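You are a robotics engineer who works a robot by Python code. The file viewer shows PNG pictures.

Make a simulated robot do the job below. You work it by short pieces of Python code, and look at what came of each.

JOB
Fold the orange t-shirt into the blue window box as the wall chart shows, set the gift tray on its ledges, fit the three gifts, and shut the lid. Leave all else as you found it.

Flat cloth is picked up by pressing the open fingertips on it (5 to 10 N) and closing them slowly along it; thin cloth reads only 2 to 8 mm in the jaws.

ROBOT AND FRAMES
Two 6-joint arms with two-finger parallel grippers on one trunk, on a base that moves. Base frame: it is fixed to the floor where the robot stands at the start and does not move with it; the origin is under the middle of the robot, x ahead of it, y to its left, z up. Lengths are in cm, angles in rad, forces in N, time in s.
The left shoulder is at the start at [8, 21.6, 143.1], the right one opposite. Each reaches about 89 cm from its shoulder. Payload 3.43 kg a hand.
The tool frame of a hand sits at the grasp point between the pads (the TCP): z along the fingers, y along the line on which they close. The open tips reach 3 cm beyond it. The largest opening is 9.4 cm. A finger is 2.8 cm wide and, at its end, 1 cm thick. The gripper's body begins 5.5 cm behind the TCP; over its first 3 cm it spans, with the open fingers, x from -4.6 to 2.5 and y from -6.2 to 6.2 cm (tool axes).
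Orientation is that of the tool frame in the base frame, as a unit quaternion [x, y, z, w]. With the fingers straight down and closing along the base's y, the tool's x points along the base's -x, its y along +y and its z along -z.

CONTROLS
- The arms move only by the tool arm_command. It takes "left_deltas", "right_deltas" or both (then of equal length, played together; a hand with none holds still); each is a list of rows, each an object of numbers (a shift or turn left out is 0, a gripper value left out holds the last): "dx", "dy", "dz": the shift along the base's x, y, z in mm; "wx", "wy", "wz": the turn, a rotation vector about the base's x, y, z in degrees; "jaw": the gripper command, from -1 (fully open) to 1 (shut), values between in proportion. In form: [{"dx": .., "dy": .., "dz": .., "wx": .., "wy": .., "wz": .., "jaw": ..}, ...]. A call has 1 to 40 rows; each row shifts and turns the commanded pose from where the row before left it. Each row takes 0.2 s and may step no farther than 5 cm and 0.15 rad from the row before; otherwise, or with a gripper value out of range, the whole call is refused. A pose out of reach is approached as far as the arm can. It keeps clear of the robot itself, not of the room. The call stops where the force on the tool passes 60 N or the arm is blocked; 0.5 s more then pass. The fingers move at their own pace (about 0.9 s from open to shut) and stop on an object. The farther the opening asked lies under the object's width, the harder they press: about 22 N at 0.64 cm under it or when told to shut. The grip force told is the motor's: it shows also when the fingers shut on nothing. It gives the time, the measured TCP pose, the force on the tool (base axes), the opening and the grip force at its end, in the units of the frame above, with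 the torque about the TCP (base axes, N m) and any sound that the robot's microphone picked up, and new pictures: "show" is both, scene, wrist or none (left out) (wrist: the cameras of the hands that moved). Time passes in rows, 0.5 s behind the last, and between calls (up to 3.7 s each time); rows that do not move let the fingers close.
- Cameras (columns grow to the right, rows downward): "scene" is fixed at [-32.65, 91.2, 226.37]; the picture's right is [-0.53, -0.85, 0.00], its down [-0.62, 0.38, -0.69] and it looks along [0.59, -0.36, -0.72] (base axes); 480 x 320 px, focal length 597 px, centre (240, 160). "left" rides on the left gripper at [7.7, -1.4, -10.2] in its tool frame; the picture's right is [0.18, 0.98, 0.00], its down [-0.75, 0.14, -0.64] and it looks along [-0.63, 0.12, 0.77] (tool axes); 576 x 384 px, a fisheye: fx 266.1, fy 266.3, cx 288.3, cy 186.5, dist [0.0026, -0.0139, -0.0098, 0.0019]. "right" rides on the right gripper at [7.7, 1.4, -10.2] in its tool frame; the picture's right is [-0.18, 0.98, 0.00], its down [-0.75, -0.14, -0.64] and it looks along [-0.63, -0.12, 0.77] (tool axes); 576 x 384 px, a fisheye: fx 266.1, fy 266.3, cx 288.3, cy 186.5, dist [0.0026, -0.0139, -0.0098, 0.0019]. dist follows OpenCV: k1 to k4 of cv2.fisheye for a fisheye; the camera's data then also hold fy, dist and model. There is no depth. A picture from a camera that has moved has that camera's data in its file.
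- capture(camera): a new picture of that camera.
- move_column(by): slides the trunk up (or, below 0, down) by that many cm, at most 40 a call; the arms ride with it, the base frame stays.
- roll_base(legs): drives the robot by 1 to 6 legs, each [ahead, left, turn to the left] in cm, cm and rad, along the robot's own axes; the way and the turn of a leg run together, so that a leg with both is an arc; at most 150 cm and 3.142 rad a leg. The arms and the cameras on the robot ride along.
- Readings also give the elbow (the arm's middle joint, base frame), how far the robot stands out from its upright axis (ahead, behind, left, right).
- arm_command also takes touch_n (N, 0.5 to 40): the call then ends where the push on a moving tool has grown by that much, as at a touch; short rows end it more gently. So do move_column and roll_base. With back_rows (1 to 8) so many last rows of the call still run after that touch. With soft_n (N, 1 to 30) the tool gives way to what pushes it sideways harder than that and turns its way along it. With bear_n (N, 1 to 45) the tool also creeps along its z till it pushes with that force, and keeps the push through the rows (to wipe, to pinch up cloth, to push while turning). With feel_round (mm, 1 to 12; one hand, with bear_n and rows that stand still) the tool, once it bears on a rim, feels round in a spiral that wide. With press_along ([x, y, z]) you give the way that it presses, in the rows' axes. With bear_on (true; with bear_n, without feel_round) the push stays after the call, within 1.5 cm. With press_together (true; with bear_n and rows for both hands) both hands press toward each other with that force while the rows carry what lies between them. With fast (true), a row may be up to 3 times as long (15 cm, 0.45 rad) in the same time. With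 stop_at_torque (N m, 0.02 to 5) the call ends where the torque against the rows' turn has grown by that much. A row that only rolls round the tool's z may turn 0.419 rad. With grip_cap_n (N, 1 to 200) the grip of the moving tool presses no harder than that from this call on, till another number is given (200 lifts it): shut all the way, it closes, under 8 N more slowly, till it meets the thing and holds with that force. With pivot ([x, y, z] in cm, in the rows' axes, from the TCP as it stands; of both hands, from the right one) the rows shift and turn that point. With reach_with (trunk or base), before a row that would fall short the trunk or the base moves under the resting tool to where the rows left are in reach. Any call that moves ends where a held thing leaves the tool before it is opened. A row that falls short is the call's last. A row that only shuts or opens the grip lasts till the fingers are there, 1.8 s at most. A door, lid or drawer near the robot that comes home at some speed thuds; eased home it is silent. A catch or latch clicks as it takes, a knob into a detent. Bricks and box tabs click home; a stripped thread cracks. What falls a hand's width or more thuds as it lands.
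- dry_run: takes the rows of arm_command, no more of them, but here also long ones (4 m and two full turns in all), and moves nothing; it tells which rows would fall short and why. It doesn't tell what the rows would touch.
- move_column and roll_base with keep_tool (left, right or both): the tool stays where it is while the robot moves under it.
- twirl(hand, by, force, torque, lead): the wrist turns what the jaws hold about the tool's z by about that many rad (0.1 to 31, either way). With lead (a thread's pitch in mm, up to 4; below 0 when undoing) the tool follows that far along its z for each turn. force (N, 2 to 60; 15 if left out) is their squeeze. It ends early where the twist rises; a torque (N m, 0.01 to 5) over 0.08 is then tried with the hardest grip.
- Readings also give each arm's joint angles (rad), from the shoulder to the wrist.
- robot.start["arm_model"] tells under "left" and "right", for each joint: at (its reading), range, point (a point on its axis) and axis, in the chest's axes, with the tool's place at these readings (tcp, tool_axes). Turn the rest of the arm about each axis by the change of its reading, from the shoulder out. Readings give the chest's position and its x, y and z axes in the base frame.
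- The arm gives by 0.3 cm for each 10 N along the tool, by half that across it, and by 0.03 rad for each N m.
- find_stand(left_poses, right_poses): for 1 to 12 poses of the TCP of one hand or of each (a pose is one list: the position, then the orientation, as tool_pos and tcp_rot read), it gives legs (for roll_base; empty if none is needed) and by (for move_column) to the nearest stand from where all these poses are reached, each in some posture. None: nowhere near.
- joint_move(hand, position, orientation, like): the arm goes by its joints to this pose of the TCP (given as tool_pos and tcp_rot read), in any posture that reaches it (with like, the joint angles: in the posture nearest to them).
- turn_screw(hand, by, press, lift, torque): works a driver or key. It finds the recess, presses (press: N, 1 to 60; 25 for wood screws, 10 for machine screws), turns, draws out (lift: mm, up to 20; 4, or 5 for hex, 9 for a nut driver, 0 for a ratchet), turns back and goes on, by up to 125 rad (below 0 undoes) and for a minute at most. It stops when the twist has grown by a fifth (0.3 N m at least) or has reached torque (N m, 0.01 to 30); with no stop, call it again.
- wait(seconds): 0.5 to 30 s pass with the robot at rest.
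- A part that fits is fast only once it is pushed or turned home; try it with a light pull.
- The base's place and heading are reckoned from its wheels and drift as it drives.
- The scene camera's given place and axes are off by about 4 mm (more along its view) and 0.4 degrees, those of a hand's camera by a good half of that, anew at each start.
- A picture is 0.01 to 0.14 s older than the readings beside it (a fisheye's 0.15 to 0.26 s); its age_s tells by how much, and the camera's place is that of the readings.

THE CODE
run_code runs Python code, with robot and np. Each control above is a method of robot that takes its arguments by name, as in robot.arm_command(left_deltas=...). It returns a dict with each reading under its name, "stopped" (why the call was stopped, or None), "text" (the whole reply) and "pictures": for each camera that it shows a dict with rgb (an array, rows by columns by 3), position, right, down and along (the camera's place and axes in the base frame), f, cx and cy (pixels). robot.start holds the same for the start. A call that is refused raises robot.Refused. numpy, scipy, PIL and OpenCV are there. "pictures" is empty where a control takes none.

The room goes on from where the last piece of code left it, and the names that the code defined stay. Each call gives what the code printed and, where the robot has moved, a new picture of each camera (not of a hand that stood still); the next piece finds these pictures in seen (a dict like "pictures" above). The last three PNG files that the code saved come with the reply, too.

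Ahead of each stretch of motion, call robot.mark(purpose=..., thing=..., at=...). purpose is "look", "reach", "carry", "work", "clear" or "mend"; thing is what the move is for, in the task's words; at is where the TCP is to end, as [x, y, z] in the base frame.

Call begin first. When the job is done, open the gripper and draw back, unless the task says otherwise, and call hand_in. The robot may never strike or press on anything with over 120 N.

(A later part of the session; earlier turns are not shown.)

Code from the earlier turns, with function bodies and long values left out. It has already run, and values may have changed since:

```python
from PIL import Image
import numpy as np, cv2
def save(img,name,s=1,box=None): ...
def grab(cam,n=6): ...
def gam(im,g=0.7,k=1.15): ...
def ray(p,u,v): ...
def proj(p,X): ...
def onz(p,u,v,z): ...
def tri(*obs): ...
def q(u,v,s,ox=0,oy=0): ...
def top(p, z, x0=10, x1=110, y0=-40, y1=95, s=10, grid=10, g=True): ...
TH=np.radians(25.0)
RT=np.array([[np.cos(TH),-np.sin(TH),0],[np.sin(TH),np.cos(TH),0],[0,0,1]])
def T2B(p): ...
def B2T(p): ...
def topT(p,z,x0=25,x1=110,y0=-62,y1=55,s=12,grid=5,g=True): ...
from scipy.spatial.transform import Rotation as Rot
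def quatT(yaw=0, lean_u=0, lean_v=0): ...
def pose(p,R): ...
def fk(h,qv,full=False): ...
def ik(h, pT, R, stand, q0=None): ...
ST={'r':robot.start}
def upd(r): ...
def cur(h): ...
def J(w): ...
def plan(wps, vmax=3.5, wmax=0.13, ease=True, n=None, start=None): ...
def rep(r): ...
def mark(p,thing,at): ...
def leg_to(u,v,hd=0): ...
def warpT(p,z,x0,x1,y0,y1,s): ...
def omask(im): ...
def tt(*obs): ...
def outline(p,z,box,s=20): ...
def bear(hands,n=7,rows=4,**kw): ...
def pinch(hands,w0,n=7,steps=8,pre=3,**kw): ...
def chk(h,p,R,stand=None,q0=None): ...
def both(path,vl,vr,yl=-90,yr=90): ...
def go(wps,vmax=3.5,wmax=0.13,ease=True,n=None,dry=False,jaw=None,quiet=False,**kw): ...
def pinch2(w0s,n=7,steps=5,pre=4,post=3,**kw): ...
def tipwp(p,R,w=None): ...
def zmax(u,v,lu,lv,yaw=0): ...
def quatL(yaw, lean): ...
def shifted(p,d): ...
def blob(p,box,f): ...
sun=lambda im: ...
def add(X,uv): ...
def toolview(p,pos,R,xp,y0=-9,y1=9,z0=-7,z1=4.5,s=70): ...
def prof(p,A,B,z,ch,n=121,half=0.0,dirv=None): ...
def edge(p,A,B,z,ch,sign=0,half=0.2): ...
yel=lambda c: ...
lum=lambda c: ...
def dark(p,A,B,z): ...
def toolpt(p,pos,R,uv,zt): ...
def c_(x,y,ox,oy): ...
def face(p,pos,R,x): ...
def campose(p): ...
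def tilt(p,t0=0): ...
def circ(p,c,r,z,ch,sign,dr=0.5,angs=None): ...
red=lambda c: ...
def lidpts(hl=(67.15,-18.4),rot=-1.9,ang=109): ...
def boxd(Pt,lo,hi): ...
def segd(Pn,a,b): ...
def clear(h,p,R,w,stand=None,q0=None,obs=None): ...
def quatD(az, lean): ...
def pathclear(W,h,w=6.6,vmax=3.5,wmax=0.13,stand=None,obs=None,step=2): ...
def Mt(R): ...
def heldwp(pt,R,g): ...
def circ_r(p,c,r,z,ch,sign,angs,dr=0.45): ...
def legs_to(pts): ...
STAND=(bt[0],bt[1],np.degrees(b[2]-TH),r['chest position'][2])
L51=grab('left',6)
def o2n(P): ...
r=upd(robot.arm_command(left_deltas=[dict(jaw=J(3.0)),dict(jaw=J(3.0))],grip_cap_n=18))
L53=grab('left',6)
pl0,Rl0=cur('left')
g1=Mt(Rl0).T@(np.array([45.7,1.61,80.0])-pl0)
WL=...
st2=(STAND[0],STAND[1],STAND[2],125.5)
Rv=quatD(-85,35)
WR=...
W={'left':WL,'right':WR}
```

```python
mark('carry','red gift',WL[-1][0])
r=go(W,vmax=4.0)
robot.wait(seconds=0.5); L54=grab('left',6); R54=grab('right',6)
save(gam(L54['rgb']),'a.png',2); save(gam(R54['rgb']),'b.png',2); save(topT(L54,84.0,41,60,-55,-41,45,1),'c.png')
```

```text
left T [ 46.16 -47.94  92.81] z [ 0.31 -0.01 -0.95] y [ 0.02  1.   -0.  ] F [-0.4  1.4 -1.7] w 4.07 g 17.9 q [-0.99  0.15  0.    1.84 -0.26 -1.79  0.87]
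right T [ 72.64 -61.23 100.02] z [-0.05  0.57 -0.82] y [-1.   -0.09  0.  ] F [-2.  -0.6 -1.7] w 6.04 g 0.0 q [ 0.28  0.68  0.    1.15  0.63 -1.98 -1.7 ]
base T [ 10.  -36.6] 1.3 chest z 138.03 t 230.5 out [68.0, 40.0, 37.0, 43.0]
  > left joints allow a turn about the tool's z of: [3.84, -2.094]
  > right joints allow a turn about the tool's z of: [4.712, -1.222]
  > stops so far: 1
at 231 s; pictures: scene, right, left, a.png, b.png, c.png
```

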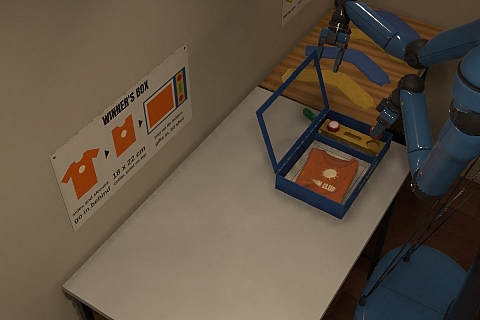

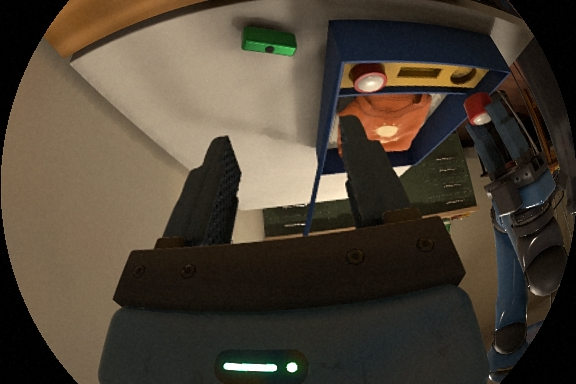

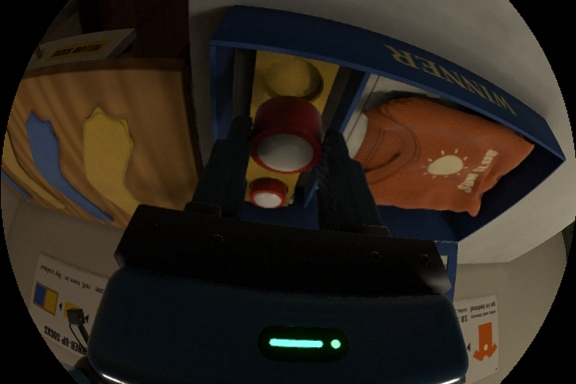

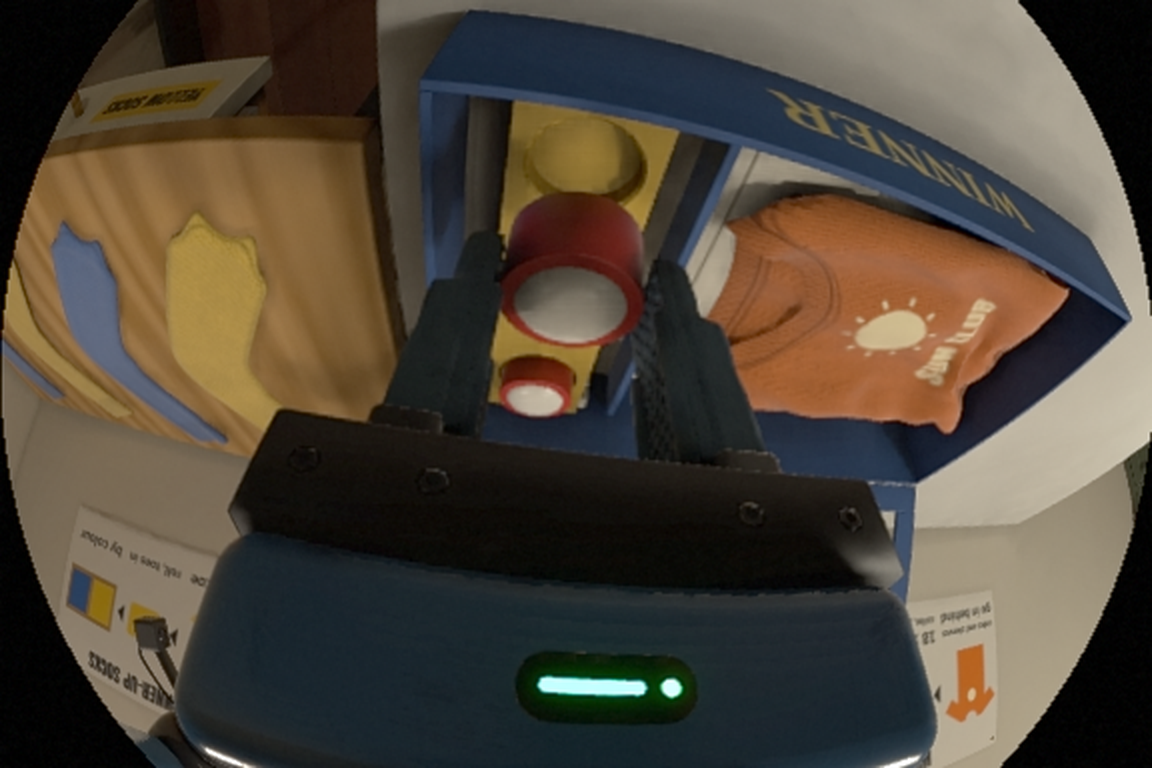

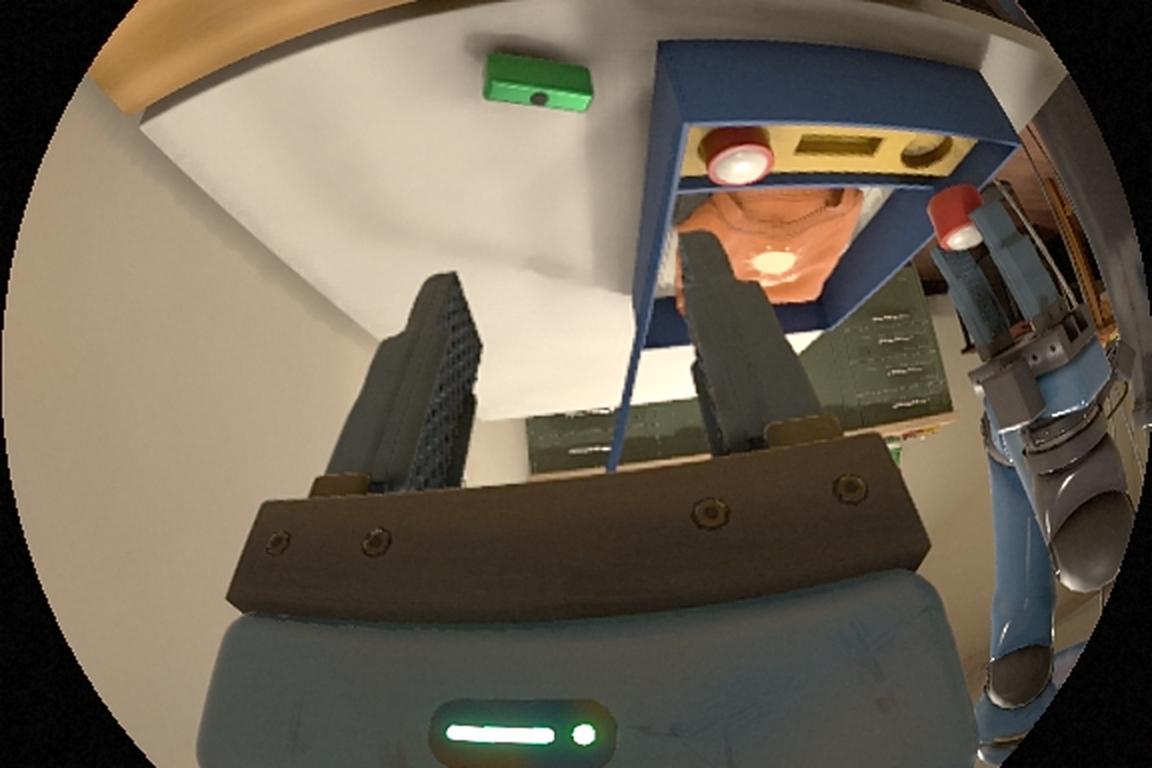

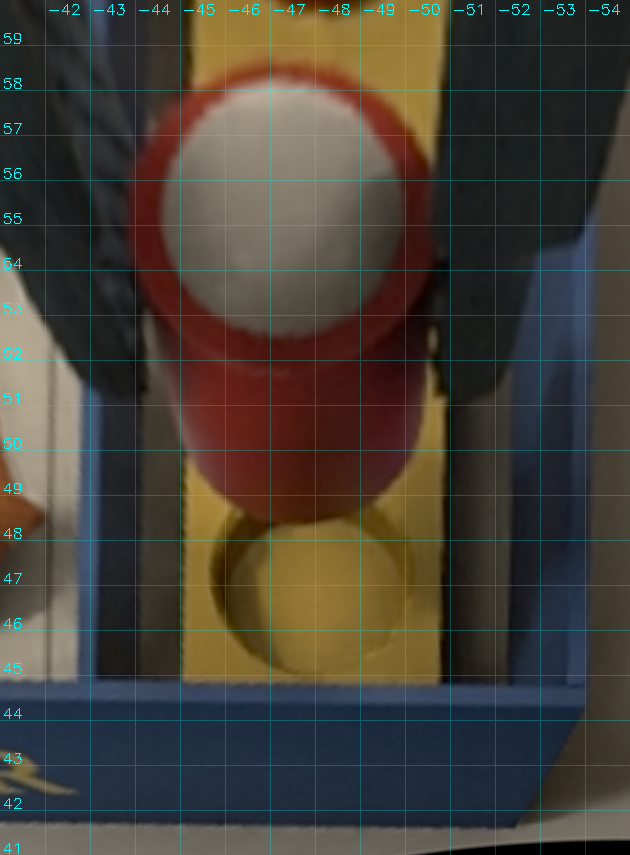

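```python
print('L',circ_r(L54,(47.1,-47.9),2.22,84.0,lum,1,np.r_[np.arange(45,161,10),np.arange(-75,-39,10)],dr=0.3))
print('L',circ(L54,(47.1,-47.9),2.22,84.0,lum,1,dr=0.3,angs=np.r_[np.arange(45,161,10),np.arange(-75,-39,10)]))
save(topT(R54,84.0,42,68,-53,-42,36,1),'a.png')
im=gam(R54['rgb']).astype(np.uint8).copy(); S_=8; x0,y0=440,50
big=np.array(Image.fromarray(im).crop((x0,y0,x0+90,y0+90)).resize((720,720),Image.LANCZOS))
pl,Rl=cur('left'); bc=pl+Mt(Rl)@g1; print(bc)
def ring(c,r): return np.array([[c[0]+r*np.cos(a),c[1]+r*np.sin(a),c[2]] for a in np.linspace(0,2*np.pi,40)])
for c,r_ in [(bc,2.05),(bc+[0,0,2.8],2.05),(np.array([47.14,-48.0,84]),2.22)]:
    for u,v in proj(R54,T2B(ring(c,r_))): cv2.circle(big,(int((u+.5-x0)*S_),int((v+.5-y0)*S_)),1,(0,255,255),-1)
Image.fromarray(big).save('b.png')
save(topT(R54,82.3,66,80,-58,-46,60,1),'c.png')
```

```text
L (array([ 47.22, -47.9 ]), array([0.24, 0.03, 0.02, 0.  , 0.03, 0.03, 0.01, 0.02, 0.02, 0.03, 0.  , 0.01, 0.13, 0.13, 0.09, 0.1 ]))
L [ 47.23 -47.9    2.23   0.03]
[ 47.16 -48.03  88.01]
at 231 s; pictures: a.png, b.png, c.png
```

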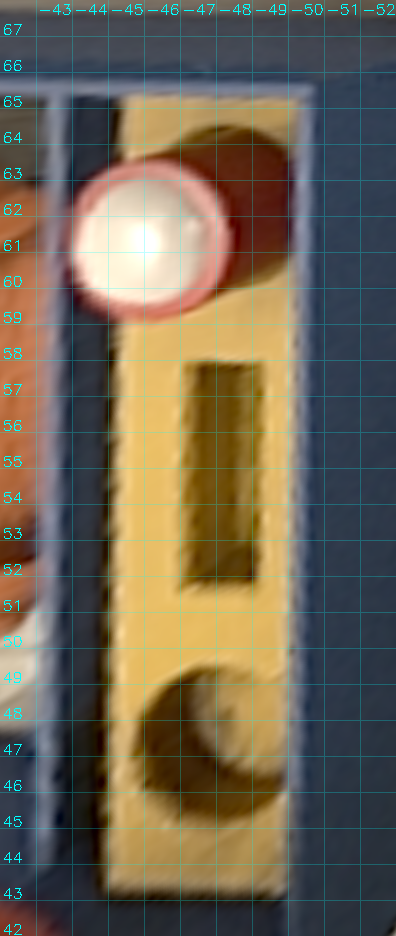

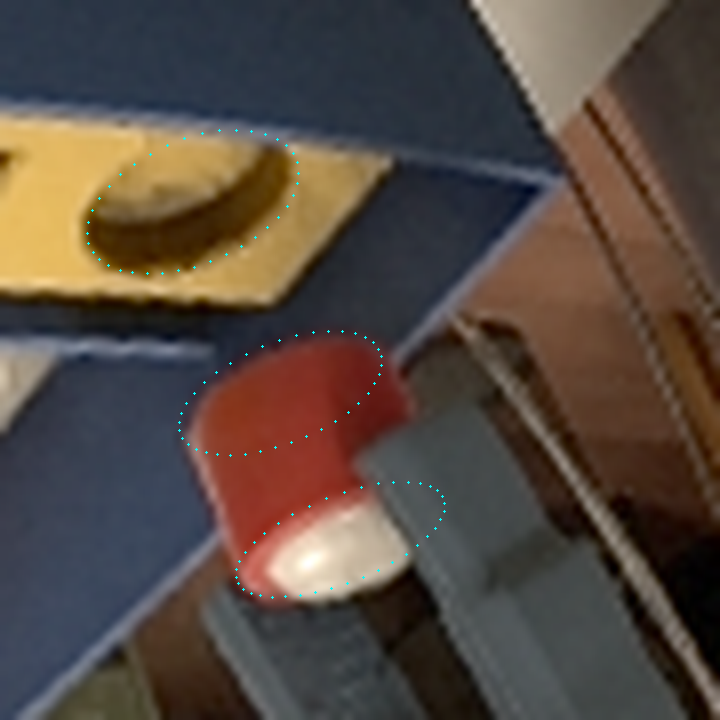

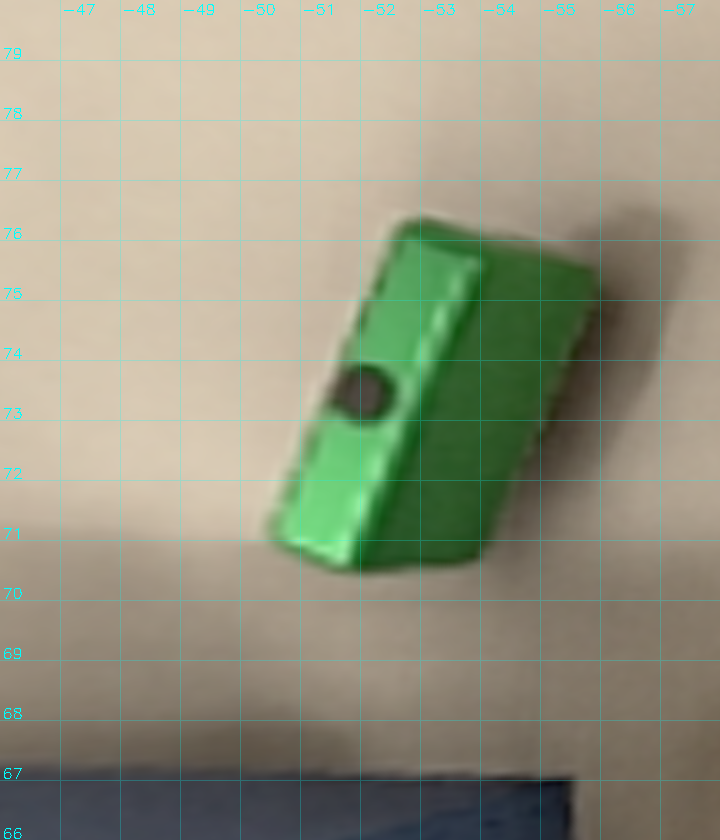

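```python
PN=np.array([47.22,-47.92,82.72])
W={'left':[heldwp(PN+[0,0,2.6],Rl,g1),heldwp(PN,Rl,g1)]}
mark('carry','red gift',W['left'][-1][0])
r=go(W,vmax=0.55,touch_n=7)
pl,Rl2=cur('left'); print('bottom',pl+Mt(Rl2)@g1)
robot.wait(seconds=0.5); L55=grab('left',4); R55=grab('right',4)
save(gam(L55['rgb']),'a.png',5,(210,50,370,190)); save(gam(R55['rgb']),'b.png',7,(330,30,510,130))
```

```text
left T [ 46.2  -47.77  87.5 ] z [ 0.31 -0.01 -0.95] y [ 0.02  1.   -0.  ] F [0.  1.  0.6] w 4.07 g 17.1 q [-0.99  0.12  0.    1.71 -0.25 -1.64  0.91]
right T [ 72.64 -61.23 100.  ] z [-0.05  0.57 -0.82] y [-1.   -0.08  0.  ] F [-2.2 -0.6 -1.9] w 6.04 g 0.1 q [ 0.28  0.68  0.    1.15  0.63 -1.98 -1.7 ]
base T [ 10.  -36.6] 1.4 chest z 138.04 t 233.8 out [68.0, 40.0, 37.0, 43.0]
  > left joints allow a turn about the tool's z of: [3.84, -2.094]
  > stops so far: 1
bottom [ 47.21 -47.86  82.7 ]
at 234 s; pictures: scene, left, a.png, b.png
```

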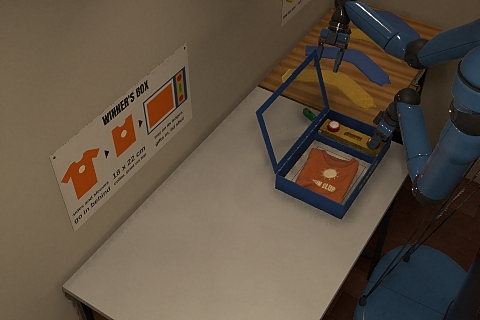

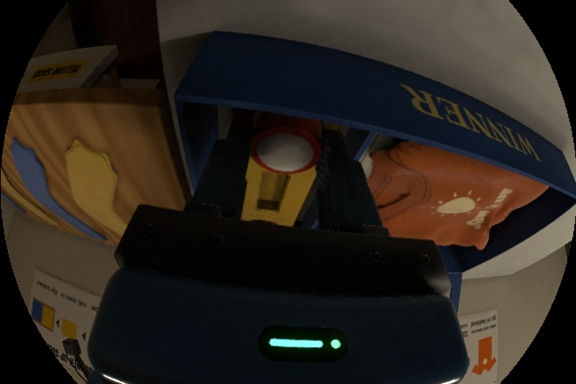

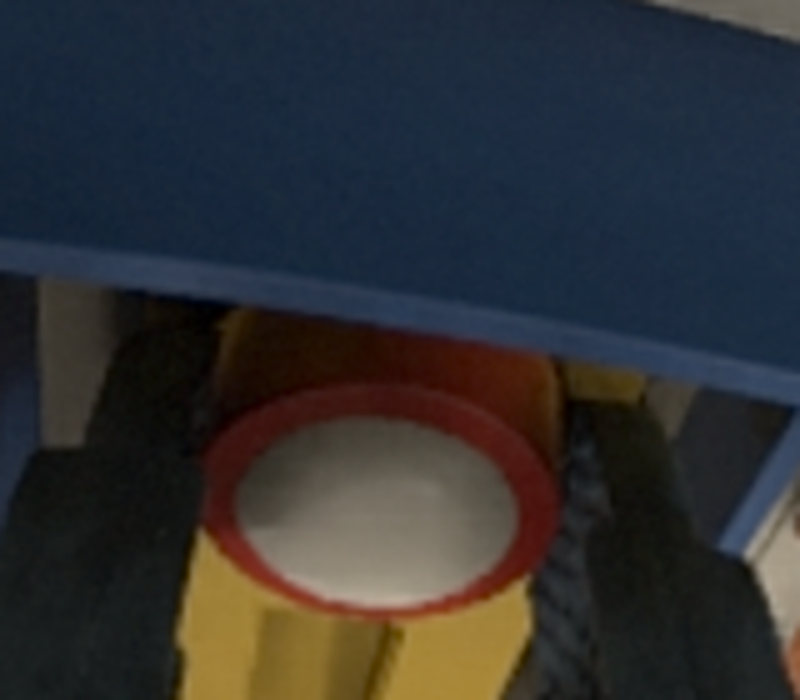

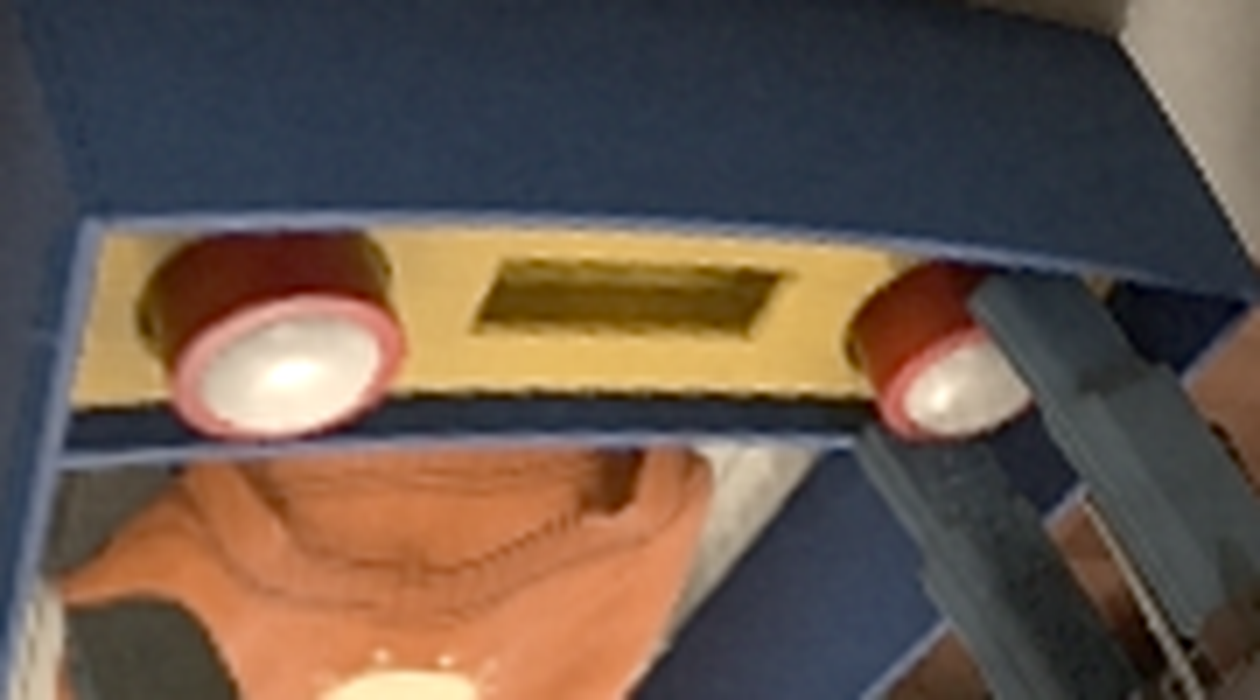

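```python
S55=grab('scene',10); save(gam(S55['rgb']),'a.png',12,(250,40,340,120))
tab=np.array([74.9,-35.2,110.3]); c=[]
for n_ in [k for k in list(globals()) if k[0] in 'RL' and k[1:].isdigit()]:
    p_=globals()[n_]
    if not isinstance(p_,dict): continue
    o=B2T(np.array(p_['position'])); d=T2B(tab)-np.array(p_['position']); ca=d@np.array(p_['along'])/np.linalg.norm(d)
    uv=proj(p_,T2B(tab))
    if ca>0.4 and 10<uv[0]<566 and 5<uv[1]<380 and (uv[1]<200 or uv[0]<85 or uv[0]>490): c.append((round(float(np.linalg.norm(d))),n_,uv.round(0),o.round(0)))
for x in sorted(c,key=lambda x:x[0]): print(x)
```

```text
at 234 s; pictures: a.png
```

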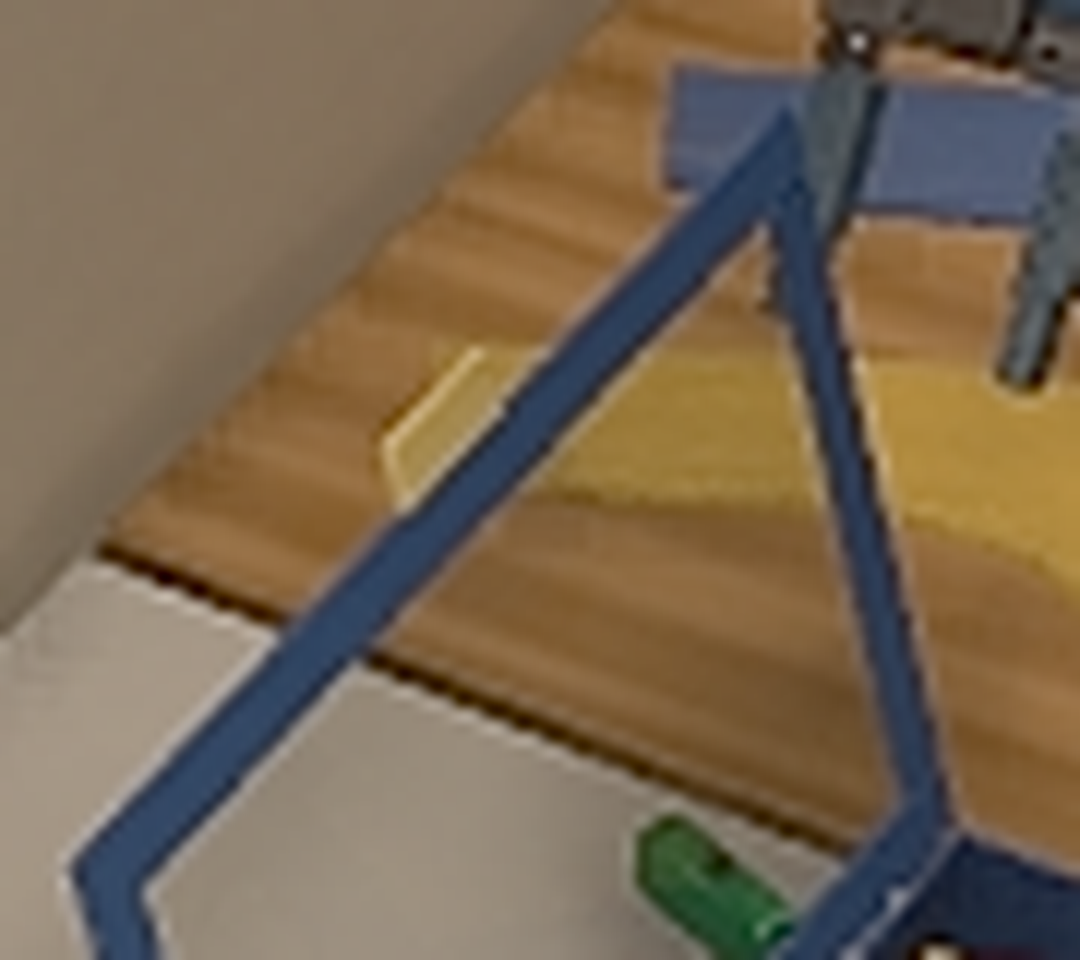

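```python
def lidfr(hl=(67.02,-16.48),rot=-0.9):
    ex=np.array([np.cos(np.radians(rot)),np.sin(np.radians(rot)),0]);ey=np.array([-ex[1],ex[0],0]);return np.array([*hl,86.7]),ex,ey
H0,EX,EY=lidfr()
# edge-on view: right rail points in R54, on the plane v=-53.8
for px in [(683,125),(665,200),(648,290),(632,380),(611,470)]:
    o,d=ray(R54,*q(*px,2));o=B2T(o);d=B2T(d);t=(-53.8-o[1])/d[1];print(px,(o+t*d).round(2))
# scene: fit the shift on the hinge ends, then the lid angle
def sc(px): 
    o,d=ray(S55,*q(*px,12,250,40));return B2T(o),B2T(d)
o,d=sc((955,828)); hr=o+d*(86.7-o[2])/d[2]; print('hinge right (scene)',hr); off=H0-37.3*EY-hr; print(off)
for nm,px,vv in [('top right',(788,108),-53.8),('top left',(72,872),-16.4)]:
    o,d=sc(px);o=o+off;t=(vv-o[1])/d[1];P=o+t*d;print(nm,P.round(2))
for ang in (105,107,109,111):
    dl=-EX*np.cos(np.radians(ang))+np.array([0,0,np.sin(np.radians(ang))]);n=np.cross(dl,EY);out=[]
    for px in [(788,108),(72,872),(383,445),(482,345),(403,510),(507,405)]:
        o,d=sc(px);o=o+off;t=((H0-o)@n)/(d@n);P=o+t*d-H0;out.append((round(P@dl,1),round(-P@EY,1)))
    print(ang,[(float(a),float(b)) for a,b in out])
```

```text
(683, 125) [ 66.61 -53.8   86.84]
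(665, 200) [ 68.32 -53.8   91.15]
(648, 290) [ 69.77 -53.8   95.35]
(632, 380) [ 70.93 -53.8   98.97]
(611, 470) [ 72.13 -53.8  102.27]
hinge right (scene) [ 69.34 -53.    86.7 ]
[-2.91 -0.77  0.  ]
top right [ 74.3  -53.8  109.17]
top left [ 74.01 -16.4  109.22]
105 [(25.5, 34.5), (24.5, -1.2), (27.2, 14.1), (27.2, 19.0), (25.1, 14.4), (25.1, 19.6)]
107 [(24.7, 35.8), (23.7, -0.3), (26.4, 15.3), (26.4, 20.2), (24.3, 15.5), (24.3, 20.7)]
109 [(23.9, 37.0), (23.0, 0.6), (25.6, 16.4), (25.6, 21.4), (23.6, 16.5), (23.6, 21.8)]
111 [(23.3, 38.2), (22.3, 1.4), (24.9, 17.5), (24.9, 22.5), (22.9, 17.5), (22.9, 22.8)]
at 234 s; pictures: none, as the robot has not moved
```

```python
def lidR(phi,gam_):
    ph_,g_=np.radians(phi),np.radians(gam_); Z=np.array([0,0,1.])
    f0=EX*np.sin(ph_)-Z*np.cos(ph_); f=np.cos(g_)*f0-np.sin(g_)*EY; x=np.cos(g_)*EY+np.sin(g_)*f0; y=np.cross(f,x)
    return Rot.from_matrix(RT@np.c_[x,y,f])
def tabend(th,r=25.7,s=18.7): 
    t=np.radians(th); return H0-s*EY+r*(-EX*np.cos(t)+np.array([0,0,np.sin(t)]))
def lidwp(th,phi,gam_,a=1.4,r=25.7,s=18.7):
    R=lidR(phi,gam_); return (tabend(th,r,s)-(3-a)*Mt(R)[:,2],R)
def rows_of(h,wps,start=None):
    p,R=start or cur(h); rows=[]
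    for w in wps:
        d=T2B(np.array(w[0])-p)*10; wv=np.degrees((w[1]*R.inv()).as_rotvec()); p,R=np.array(w[0]),w[1]
        rows.append(dict(dx=float(d[0]),dy=float(d[1]),dz=float(d[2]),wx=float(wv[0]),wy=float(wv[1]),wz=float(wv[2])))
    return rows
for ph1,gm1 in [(55,25),(55,35),(50,20),(45,10)]:
    wps=[(pl+[0,0,7],Rl2),tipwp((58,-18,108),lidR(35,25))]
    for t in np.linspace(0,1,12): wps.append(lidwp(109.5*(1-t),15+(ph1-15)*t,20+(gm1-20)*t))
    print(ph1,gm1,robot.dry_run(left_deltas=rows_of('left',wps))['text'])
    q0=ST['r']['left_joint angles']
    for w in wps[1::3]:
        chk('left',w[0],w[1],None,q0); q0,_=ik('left',w[0],w[1],STAND,q0)
```

```text
55 25 every row is in reach
left [ 56.5 -16.7 110.2] [ 0.22  0.1   0.    2.4   0.62 -1.93 -1.58] 0.0 elbow [ 24. -13. 102.] wrist [ 46.  -8. 125.]
left [ 66.  -34.6 113.8] [-0.31  0.51  0.    1.98  0.28 -2.01 -1.19] 0.15 elbow [ 38. -21. 108.] wrist [ 59. -27. 131.]
left [ 53.  -34.4 110.1] [-0.45  0.07  0.    2.45  0.15 -1.85 -1.18] 0.0 elbow [ 23. -18. 102.] wrist [ 43. -26. 126.]
left [ 43.4 -34.2 100.5] [-0.72 -0.48  0.    2.48 -0.1  -1.15 -1.06] 0.0 elbow [  7.  -6. 104.] wrist [ 30. -26. 114.]
left [ 39.9 -34.1  87.5] [-0.98 -0.63  0.    2.05 -0.72 -0.56 -0.41] 0.0 elbow [  7.   0. 107.] wrist [ 25. -25.  98.]
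55 35 every row is in reach
left [ 56.5 -16.7 110.2] [ 0.22  0.1   0.    2.4   0.62 -1.93 -1.58] 0.0 elbow [ 24. -13. 102.] wrist [ 46.  -8. 125.]
left [ 66.  -34.5 113.8] [-0.3   0.51  0.    1.98  0.32 -2.   -1.19] 0.0 elbow [ 38. -21. 108.] wrist [ 59. -27. 131.]
left [ 53.  -34.2 110.1] [-0.39  0.05  0.    2.45  0.26 -1.81 -1.2 ] 0.0 elbow [ 23. -17. 102.] wrist [ 43. -25. 125.]
left [ 43.5 -34.  100.5] [-0.56 -0.51  0.    2.47  0.17 -1.06 -1.28] 0.0 elbow [  5.  -7. 105.] wrist [ 31. -23. 113.]
left [ 40.  -33.8  87.5] [-0.69 -0.65  0.    2.02  0.18 -0.29 -1.38] 0.0 elbow [  2.  -3. 107.] wrist [ 26. -22.  97.]
50 20 left hand would fall short: row 5, 6 (row 5: joint 5 at its end (1 is at the shoulder); short by 1.2 cm and 0.017 rad; another posture of the arm reaches the last pose; with reach_with the robot looks for a place from which the rows are in reach)
left [ 56.5 -16.7 110.2] [ 0.22  0.1   0.    2.4   0.62 -1.93 -1.58] 0.0 elbow [ 24. -13. 102.] wrist [ 46.  -8. 125.]
left [ 66.  -34.6 113.8] [-0.32  0.52  0.    1.97  0.27 -2.01 -1.19] 0.58 elbow [ 38. -21. 108.] wrist [ 59. -27. 131.]
left [ 53.  -34.4 110.2] [-0.47  0.11  0.    2.44  0.12 -1.92 -1.16] 0.0 elbow [ 24. -18. 102.] wrist [ 43. -27. 127.]
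left [ 43.5 -34.3 100.6] [-0.75 -0.42  0.    2.49 -0.15 -1.3  -1.  ] 0.0 elbow [  9.  -7. 103.] wrist [ 31. -27. 115.]
left [ 39.9 -34.2  87.7] [-1.02 -0.59  0.    2.09 -0.64 -0.76 -0.45] 0.0 elbow [  8.  -0. 106.] wrist [ 25. -27. 100.]
45 10 left hand would fall short: row 5, 6, 7, 8, 14 (row 5: joint 5 at its end (1 is at the shoulder); short by 2.9 cm and 0.035 rad; no clear posture reaches the last pose from here; it does with the base -7.1 cm ahead and 7.1 to the left; it does with the tool turned by [-0.07, 0.244, -0.035] rad about the base axes; with reach_with the robot looks for a place from which the rows are in reach)
left [ 56.5 -16.7 110.2] [ 0.22  0.1   0.    2.4   0.62 -1.93 -1.58] 0.0 elbow [ 24. -13. 102.] wrist [ 46.  -8. 125.]
left [ 66.  -34.7 113.8] [-0.33  0.52  0.    1.95  0.23 -2.01 -1.19] 1.16 elbow [ 38. -21. 108.] wrist [ 59. -28. 131.]
left [ 53.  -34.5 110.2] [-0.52  0.16  0.    2.41  0.03 -2.01 -1.14] 0.04 elbow [ 26. -19. 103.] wrist [ 44. -29. 128.]
left [ 43.5 -34.5 100.7] [-0.83 -0.33  0.    2.47 -0.27 -1.52 -0.92] 0.0 elbow [ 12.  -9. 103.] wrist [ 32. -30. 117.]
left [ 39.9 -34.5  87.8] [-1.12 -0.5   0.    2.11 -0.64 -1.1  -0.42] 0.0 elbow [ 11.  -2. 104.] wrist [ 26. -31. 102.]
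at 234 s; pictures: scene
```

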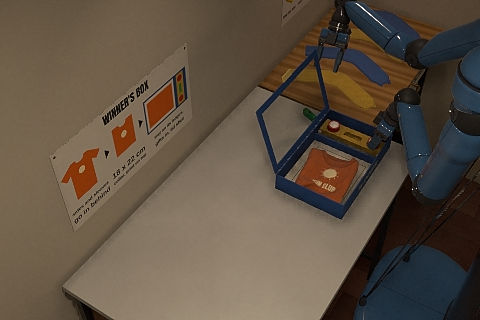

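```python
pl,Rl2=cur('left'); zt=Mt(Rl2)[:,2]; Rw=lidR(33,26)
Ww={'left':[(pl-1.0*zt+[0,0,1.8],Rl2,5.1),(pl+[-0.5,3,7.5],quatD(175,22),5.1),tipwp((59,-19,104.5),Rw,4.0)]}
print(clear('left',Ww['left'][-1][0]-[0,0,12.5],Rw,4,st2))
pathclear(Ww,'left',5.1,3.0,0.13)
rows=[dict(jaw=J(5.1))]+plan(Ww,3.0,0.13)['left_deltas']
for r_ in rows[:6]: r_['jaw']=J(5.1)
t_=robot.dry_run(left_deltas=rows)['text']; print(len(rows),t_)
if 'every row' in t_:
    mark('clear','red gift',Ww['left'][-1][0])
    r=upd(robot.arm_command(left_deltas=rows)); rep(r)
    robot.wait(seconds=0.5); L56=grab('left',6); R56=grab('right',10)
    save(gam(L56['rgb']),'a.png',2); save(gam(R56['rgb']),'b.png',4,(220,0,530,130))
```

```text
({'fing': 3.2, 'body': 8.1, 'cam': 12.6, 'wrist': 13.3, 'fore': 11.0}, array([ 0.19,  0.06,  0.  ,  2.3 ,  0.59, -1.85, -1.61]), 0.0)
18 rows; least clearance {'fing': (1.5, 0), 'body': (6.2, 0), 'cam': (9.6, 0), 'wrist': (9.6, 0), 'fore': (16.7, 0)}
19 left hand would fall short: row 3 (row 3: the arm would meet the robot's body; short by 1.1 cm and 0.0 rad; another posture of the arm reaches the last pose; with reach_with the robot looks for a place from which the rows are in reach)
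at 234 s; pictures: scene
```

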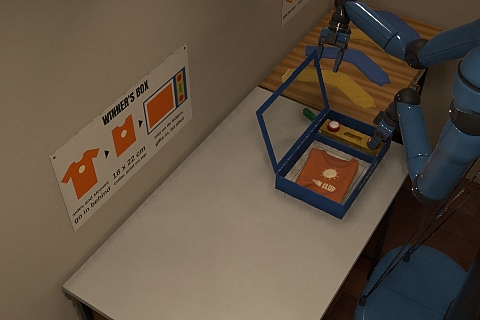

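```python
Ww={'left':[(pl+[0.05,0,2.6],Rl2,5.1),(pl+[1.8,3.5,7.5],quatD(172,19),5.1),tipwp((59,-19,104.5),Rw,4.0)]}
pathclear(Ww,'left',5.1,3.0,0.13)
rows=[dict(jaw=J(5.1))]+plan(Ww,3.0,0.13)['left_deltas']
for r_ in rows[:6]: r_['jaw']=J(5.1)
t_=robot.dry_run(left_deltas=rows)['text']; print(len(rows),t_)
if 'every row' in t_:
    mark('clear','red gift',Ww['left'][-1][0])
    r=upd(robot.arm_command(left_deltas=rows)); rep(r)
    robot.wait(seconds=0.5); L56=grab('left',6); R56=grab('right',10)
    save(gam(L56['rgb']),'a.png',2); save(gam(R56['rgb']),'b.png',4,(220,0,530,130))
```

```text
18 rows; least clearance {'fing': (1.5, 0), 'body': (6.2, 0), 'cam': (9.6, 0), 'wrist': (9.6, 0), 'fore': (16.7, 0)}
19 every row is in reach
left T [ 57.55 -17.62 106.79] z [ 0.49 -0.45 -0.75] y [ 0.84 -0.01  0.55] F [ 1.2  0.3 -3.2] w 4.07 g 0.0 q [ 0.19  0.06  0.    2.3   0.6  -1.84 -1.61]
right T [ 72.64 -61.23 100.  ] z [-0.05  0.57 -0.82] y [-1.   -0.08  0.  ] F [-2.2 -0.6 -1.8] w 6.04 g 0.1 q [ 0.28  0.68  0.    1.15  0.63 -1.98 -1.7 ]
base T [ 10.  -36.6] 1.3 chest z 138.03 t 238.7 out [68.0, 40.0, 37.0, 43.0]
  > left joints allow a turn about the tool's z of: [1.396, -4.538]
  > stops so far: 1
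at 239 s; pictures: scene, left, a.png, b.png
```

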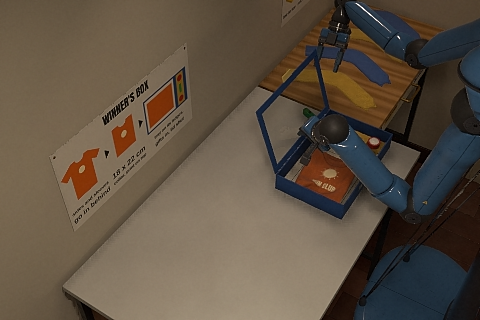

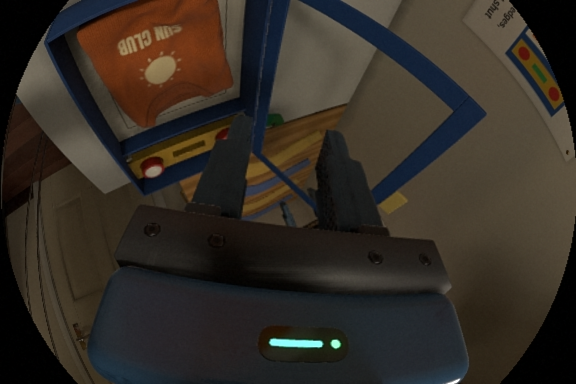

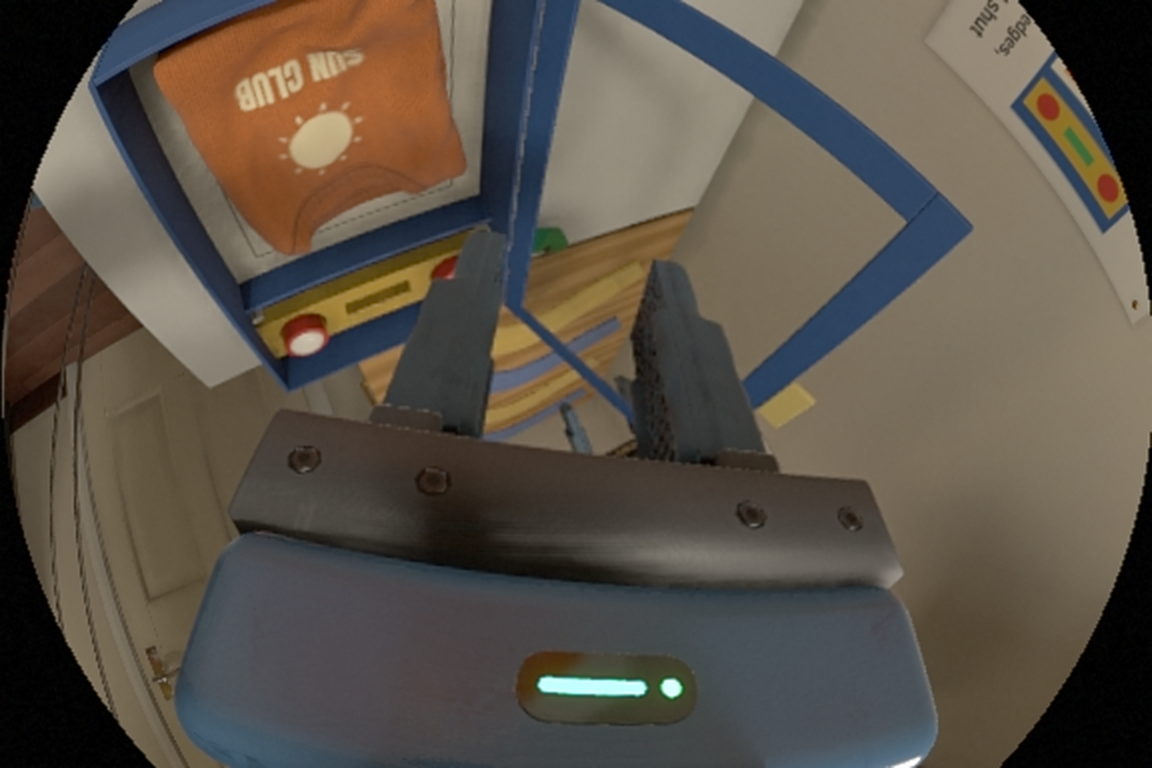

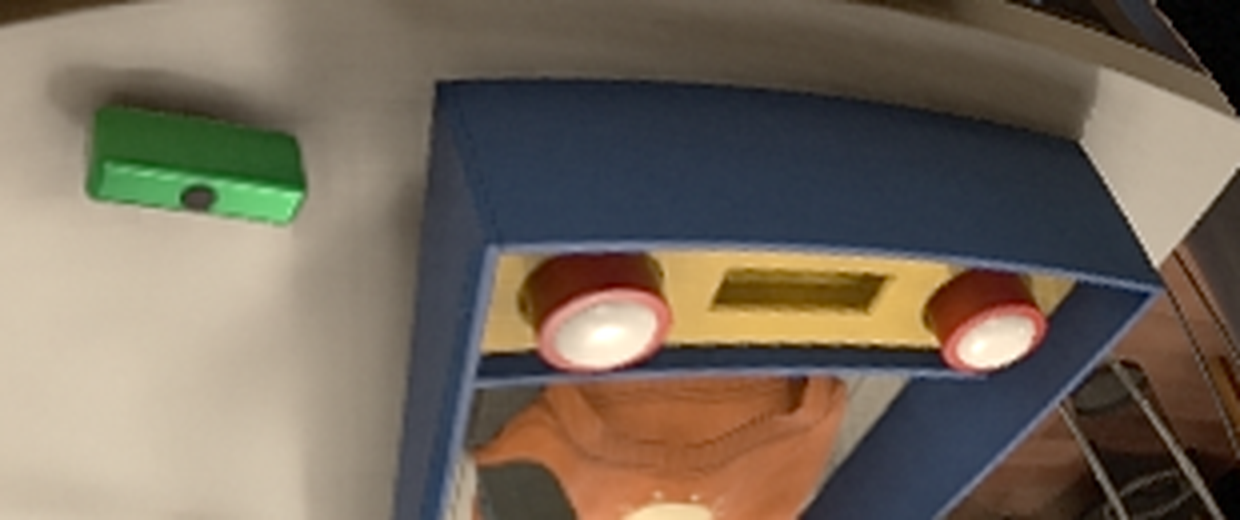

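```python
GC=np.array([73.4,-52.1,81.85])
def gtip(az,c=GC,off=0.8): return c-off*np.array([np.cos(np.radians(az)),np.sin(np.radians(az)),0])
LID,WALL=lidpts((67.02,-16.48),-0.9,109.5)
for az in (-40,-45,-50):
  for ln in (30,35):
    for cz in (124,125.5,127):
        R=quatD(az,ln); st=(STAND[0],STAND[1],STAND[2],cz)
        d,qq,e=clear('right',tipwp(gtip(az),R)[0],R,5.5,st,[0,0.8,0,0.7,0.4,-1.8,-2.2])
        d2,qq2,e2=clear('right',tipwp(gtip(az)+[0,0,2.0],R)[0],R,5.5,st,[0,0.8,0,0.7,0.4,-1.8,-2.2])
        print(az,ln,cz,d,qq[[3,5]],e,'| +2:',qq2[[3,5]],e2,d2['fore'])
```

```text
-40 30 124 {'fing': 2.7, 'body': 2.4, 'cam': 9.7, 'wrist': 4.7, 'fore': 0.7} [ 0.63 -1.97] 0.0 | +2: [ 0.64 -2.01] 0.5 0.7
-40 30 125.5 {'fing': 2.7, 'body': 2.4, 'cam': 9.7, 'wrist': 4.7, 'fore': 0.7} [ 0.55 -1.91] 0.0 | +2: [ 0.65 -1.99] 0.0 0.7
-40 30 127 {'fing': 2.7, 'body': 2.4, 'cam': 9.7, 'wrist': 4.7, 'fore': 0.7} [ 0.44 -1.84] 0.0 | +2: [ 0.58 -1.93] 0.0 0.7
-40 35 124 {'fing': 2.8, 'body': 3.2, 'cam': 10.6, 'wrist': 5.9, 'fore': 1.6} [ 0.22 -1.83] 0.16 | +2: [ 0.45 -1.97] 0.0 1.6
-40 35 125.5 {'fing': 2.8, 'body': 3.2, 'cam': 10.6, 'wrist': 5.9, 'fore': 1.6} [ 0.22 -1.8 ] 0.59 | +2: [ 0.22 -1.84] 0.03 1.6
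-40 35 127 {'fing': 2.8, 'body': 3.2, 'cam': 10.6, 'wrist': 5.9, 'fore': 1.6} [ 0.22 -1.77] 1.04 | +2: [ 0.22 -1.81] 0.45 1.6
-45 30 124 {'fing': 2.5, 'body': 2.0, 'cam': 9.3, 'wrist': 4.5, 'fore': 1.3} [ 0.71 -1.98] 0.0 | +2: [ 0.7  -2.01] 0.63 1.3
-45 30 125.5 {'fing': 2.5, 'body': 2.0, 'cam': 9.3, 'wrist': 4.5, 'fore': 1.3} [ 0.64 -1.93] 0.0 | +2: [ 0.73 -2.  ] 0.0 1.3
-45 30 127 {'fing': 2.5, 'body': 2.0, 'cam': 9.3, 'wrist': 4.5, 'fore': 1.3} [ 0.56 -1.87] 0.0 | +2: [ 0.67 -1.95] 0.0 1.3
-45 35 124 {'fing': 2.6, 'body': 2.8, 'cam': 10.3, 'wrist': 5.7, 'fore': 2.3} [ 0.45 -1.92] 0.0 | +2: [ 0.58 -2.  ] 0.0 2.3
-45 35 125.5 {'fing': 2.6, 'body': 2.8, 'cam': 10.3, 'wrist': 5.7, 'fore': 2.3} [ 0.22 -1.78] 0.04 | +2: [ 0.49 -1.94] 0.0 2.3
-45 35 127 {'fing': 2.6, 'body': 2.8, 'cam': 10.3, 'wrist': 5.7, 'fore': 2.3} [ 0.22 -1.75] 0.49 | +2: [ 0.34 -1.85] 0.0 2.3
-50 30 124 {'fing': 2.5, 'body': 1.6, 'cam': 9.0, 'wrist': 4.2, 'fore': 1.9} [ 0.78 -1.99] 0.0 | +2: [ 0.78 -2.01] 0.69 1.9
-50 30 125.5 {'fing': 2.5, 'body': 1.6, 'cam': 9.0, 'wrist': 4.2, 'fore': 1.9} [ 0.72 -1.94] 0.0 | +2: [ 0.8 -2. ] 0.0 1.9
-50 30 127 {'fing': 2.5, 'body': 1.6, 'cam': 9.0, 'wrist': 4.2, 'fore': 1.9} [ 0.66 -1.88] 0.0 | +2: [ 0.74 -1.95] 0.0 1.9
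-50 35 124 {'fing': 2.5, 'body': 2.4, 'cam': 9.9, 'wrist': 5.5, 'fore': 3.0} [ 0.59 -1.95] 0.0 | +2: [ 0.66 -2.01] 0.15 3.0
-50 35 125.5 {'fing': 2.5, 'body': 2.4, 'cam': 9.9, 'wrist': 5.5, 'fore': 3.0} [ 0.5  -1.88] 0.0 | +2: [ 0.62 -1.97] 0.0 3.0
-50 35 127 {'fing': 2.5, 'body': 2.4, 'cam': 9.9, 'wrist': 5.5, 'fore': 3.0} [ 0.34 -1.79] 0.0 | +2: [ 0.53 -1.91] 0.0 3.0
at 239 s; pictures: none, as the robot has not moved
```

```python
mark('reach','green gift',cur('right')[0]-[0,0,12])
r=upd(robot.move_column(by=-12)); rep(r)
b=r['robot x, y, heading']; bt=B2T([b[0],b[1],0]); STAND=(bt[0],bt[1],np.degrees(b[2]-TH),r['chest position'][2])
robot.wait(seconds=0.5); R57=grab('right',8); L57=grab('left',6)
save(gam(R57['rgb']),'a.png',2); save(gam(L57['rgb']),'b.png',2); save(gam(R57['rgb']),'c.png',7,(210,80,380,190))
```

```text
left T [ 57.51 -17.74  94.78] z [ 0.49 -0.45 -0.75] y [ 0.84 -0.01  0.55] F [ 2.3 -0.1 -1.9] w 4.07 g 0.0 q [ 0.19  0.06  0.    2.3   0.59 -1.84 -1.61]
right T [ 72.67 -61.22  88.01] z [-0.05  0.57 -0.82] y [-1.   -0.08  0.  ] F [-0.7 -1.7 -0.6] w 6.04 g 0.1 q [ 0.28  0.68  0.    1.14  0.63 -1.98 -1.7 ]
base T [ 10.  -36.6] 1.3 chest z 126.09 t 241.2 out [68.0, 40.0, 37.0, 43.0]
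  > stops so far: 1
at 242 s; pictures: scene, right, left, a.png, b.png, c.png
```

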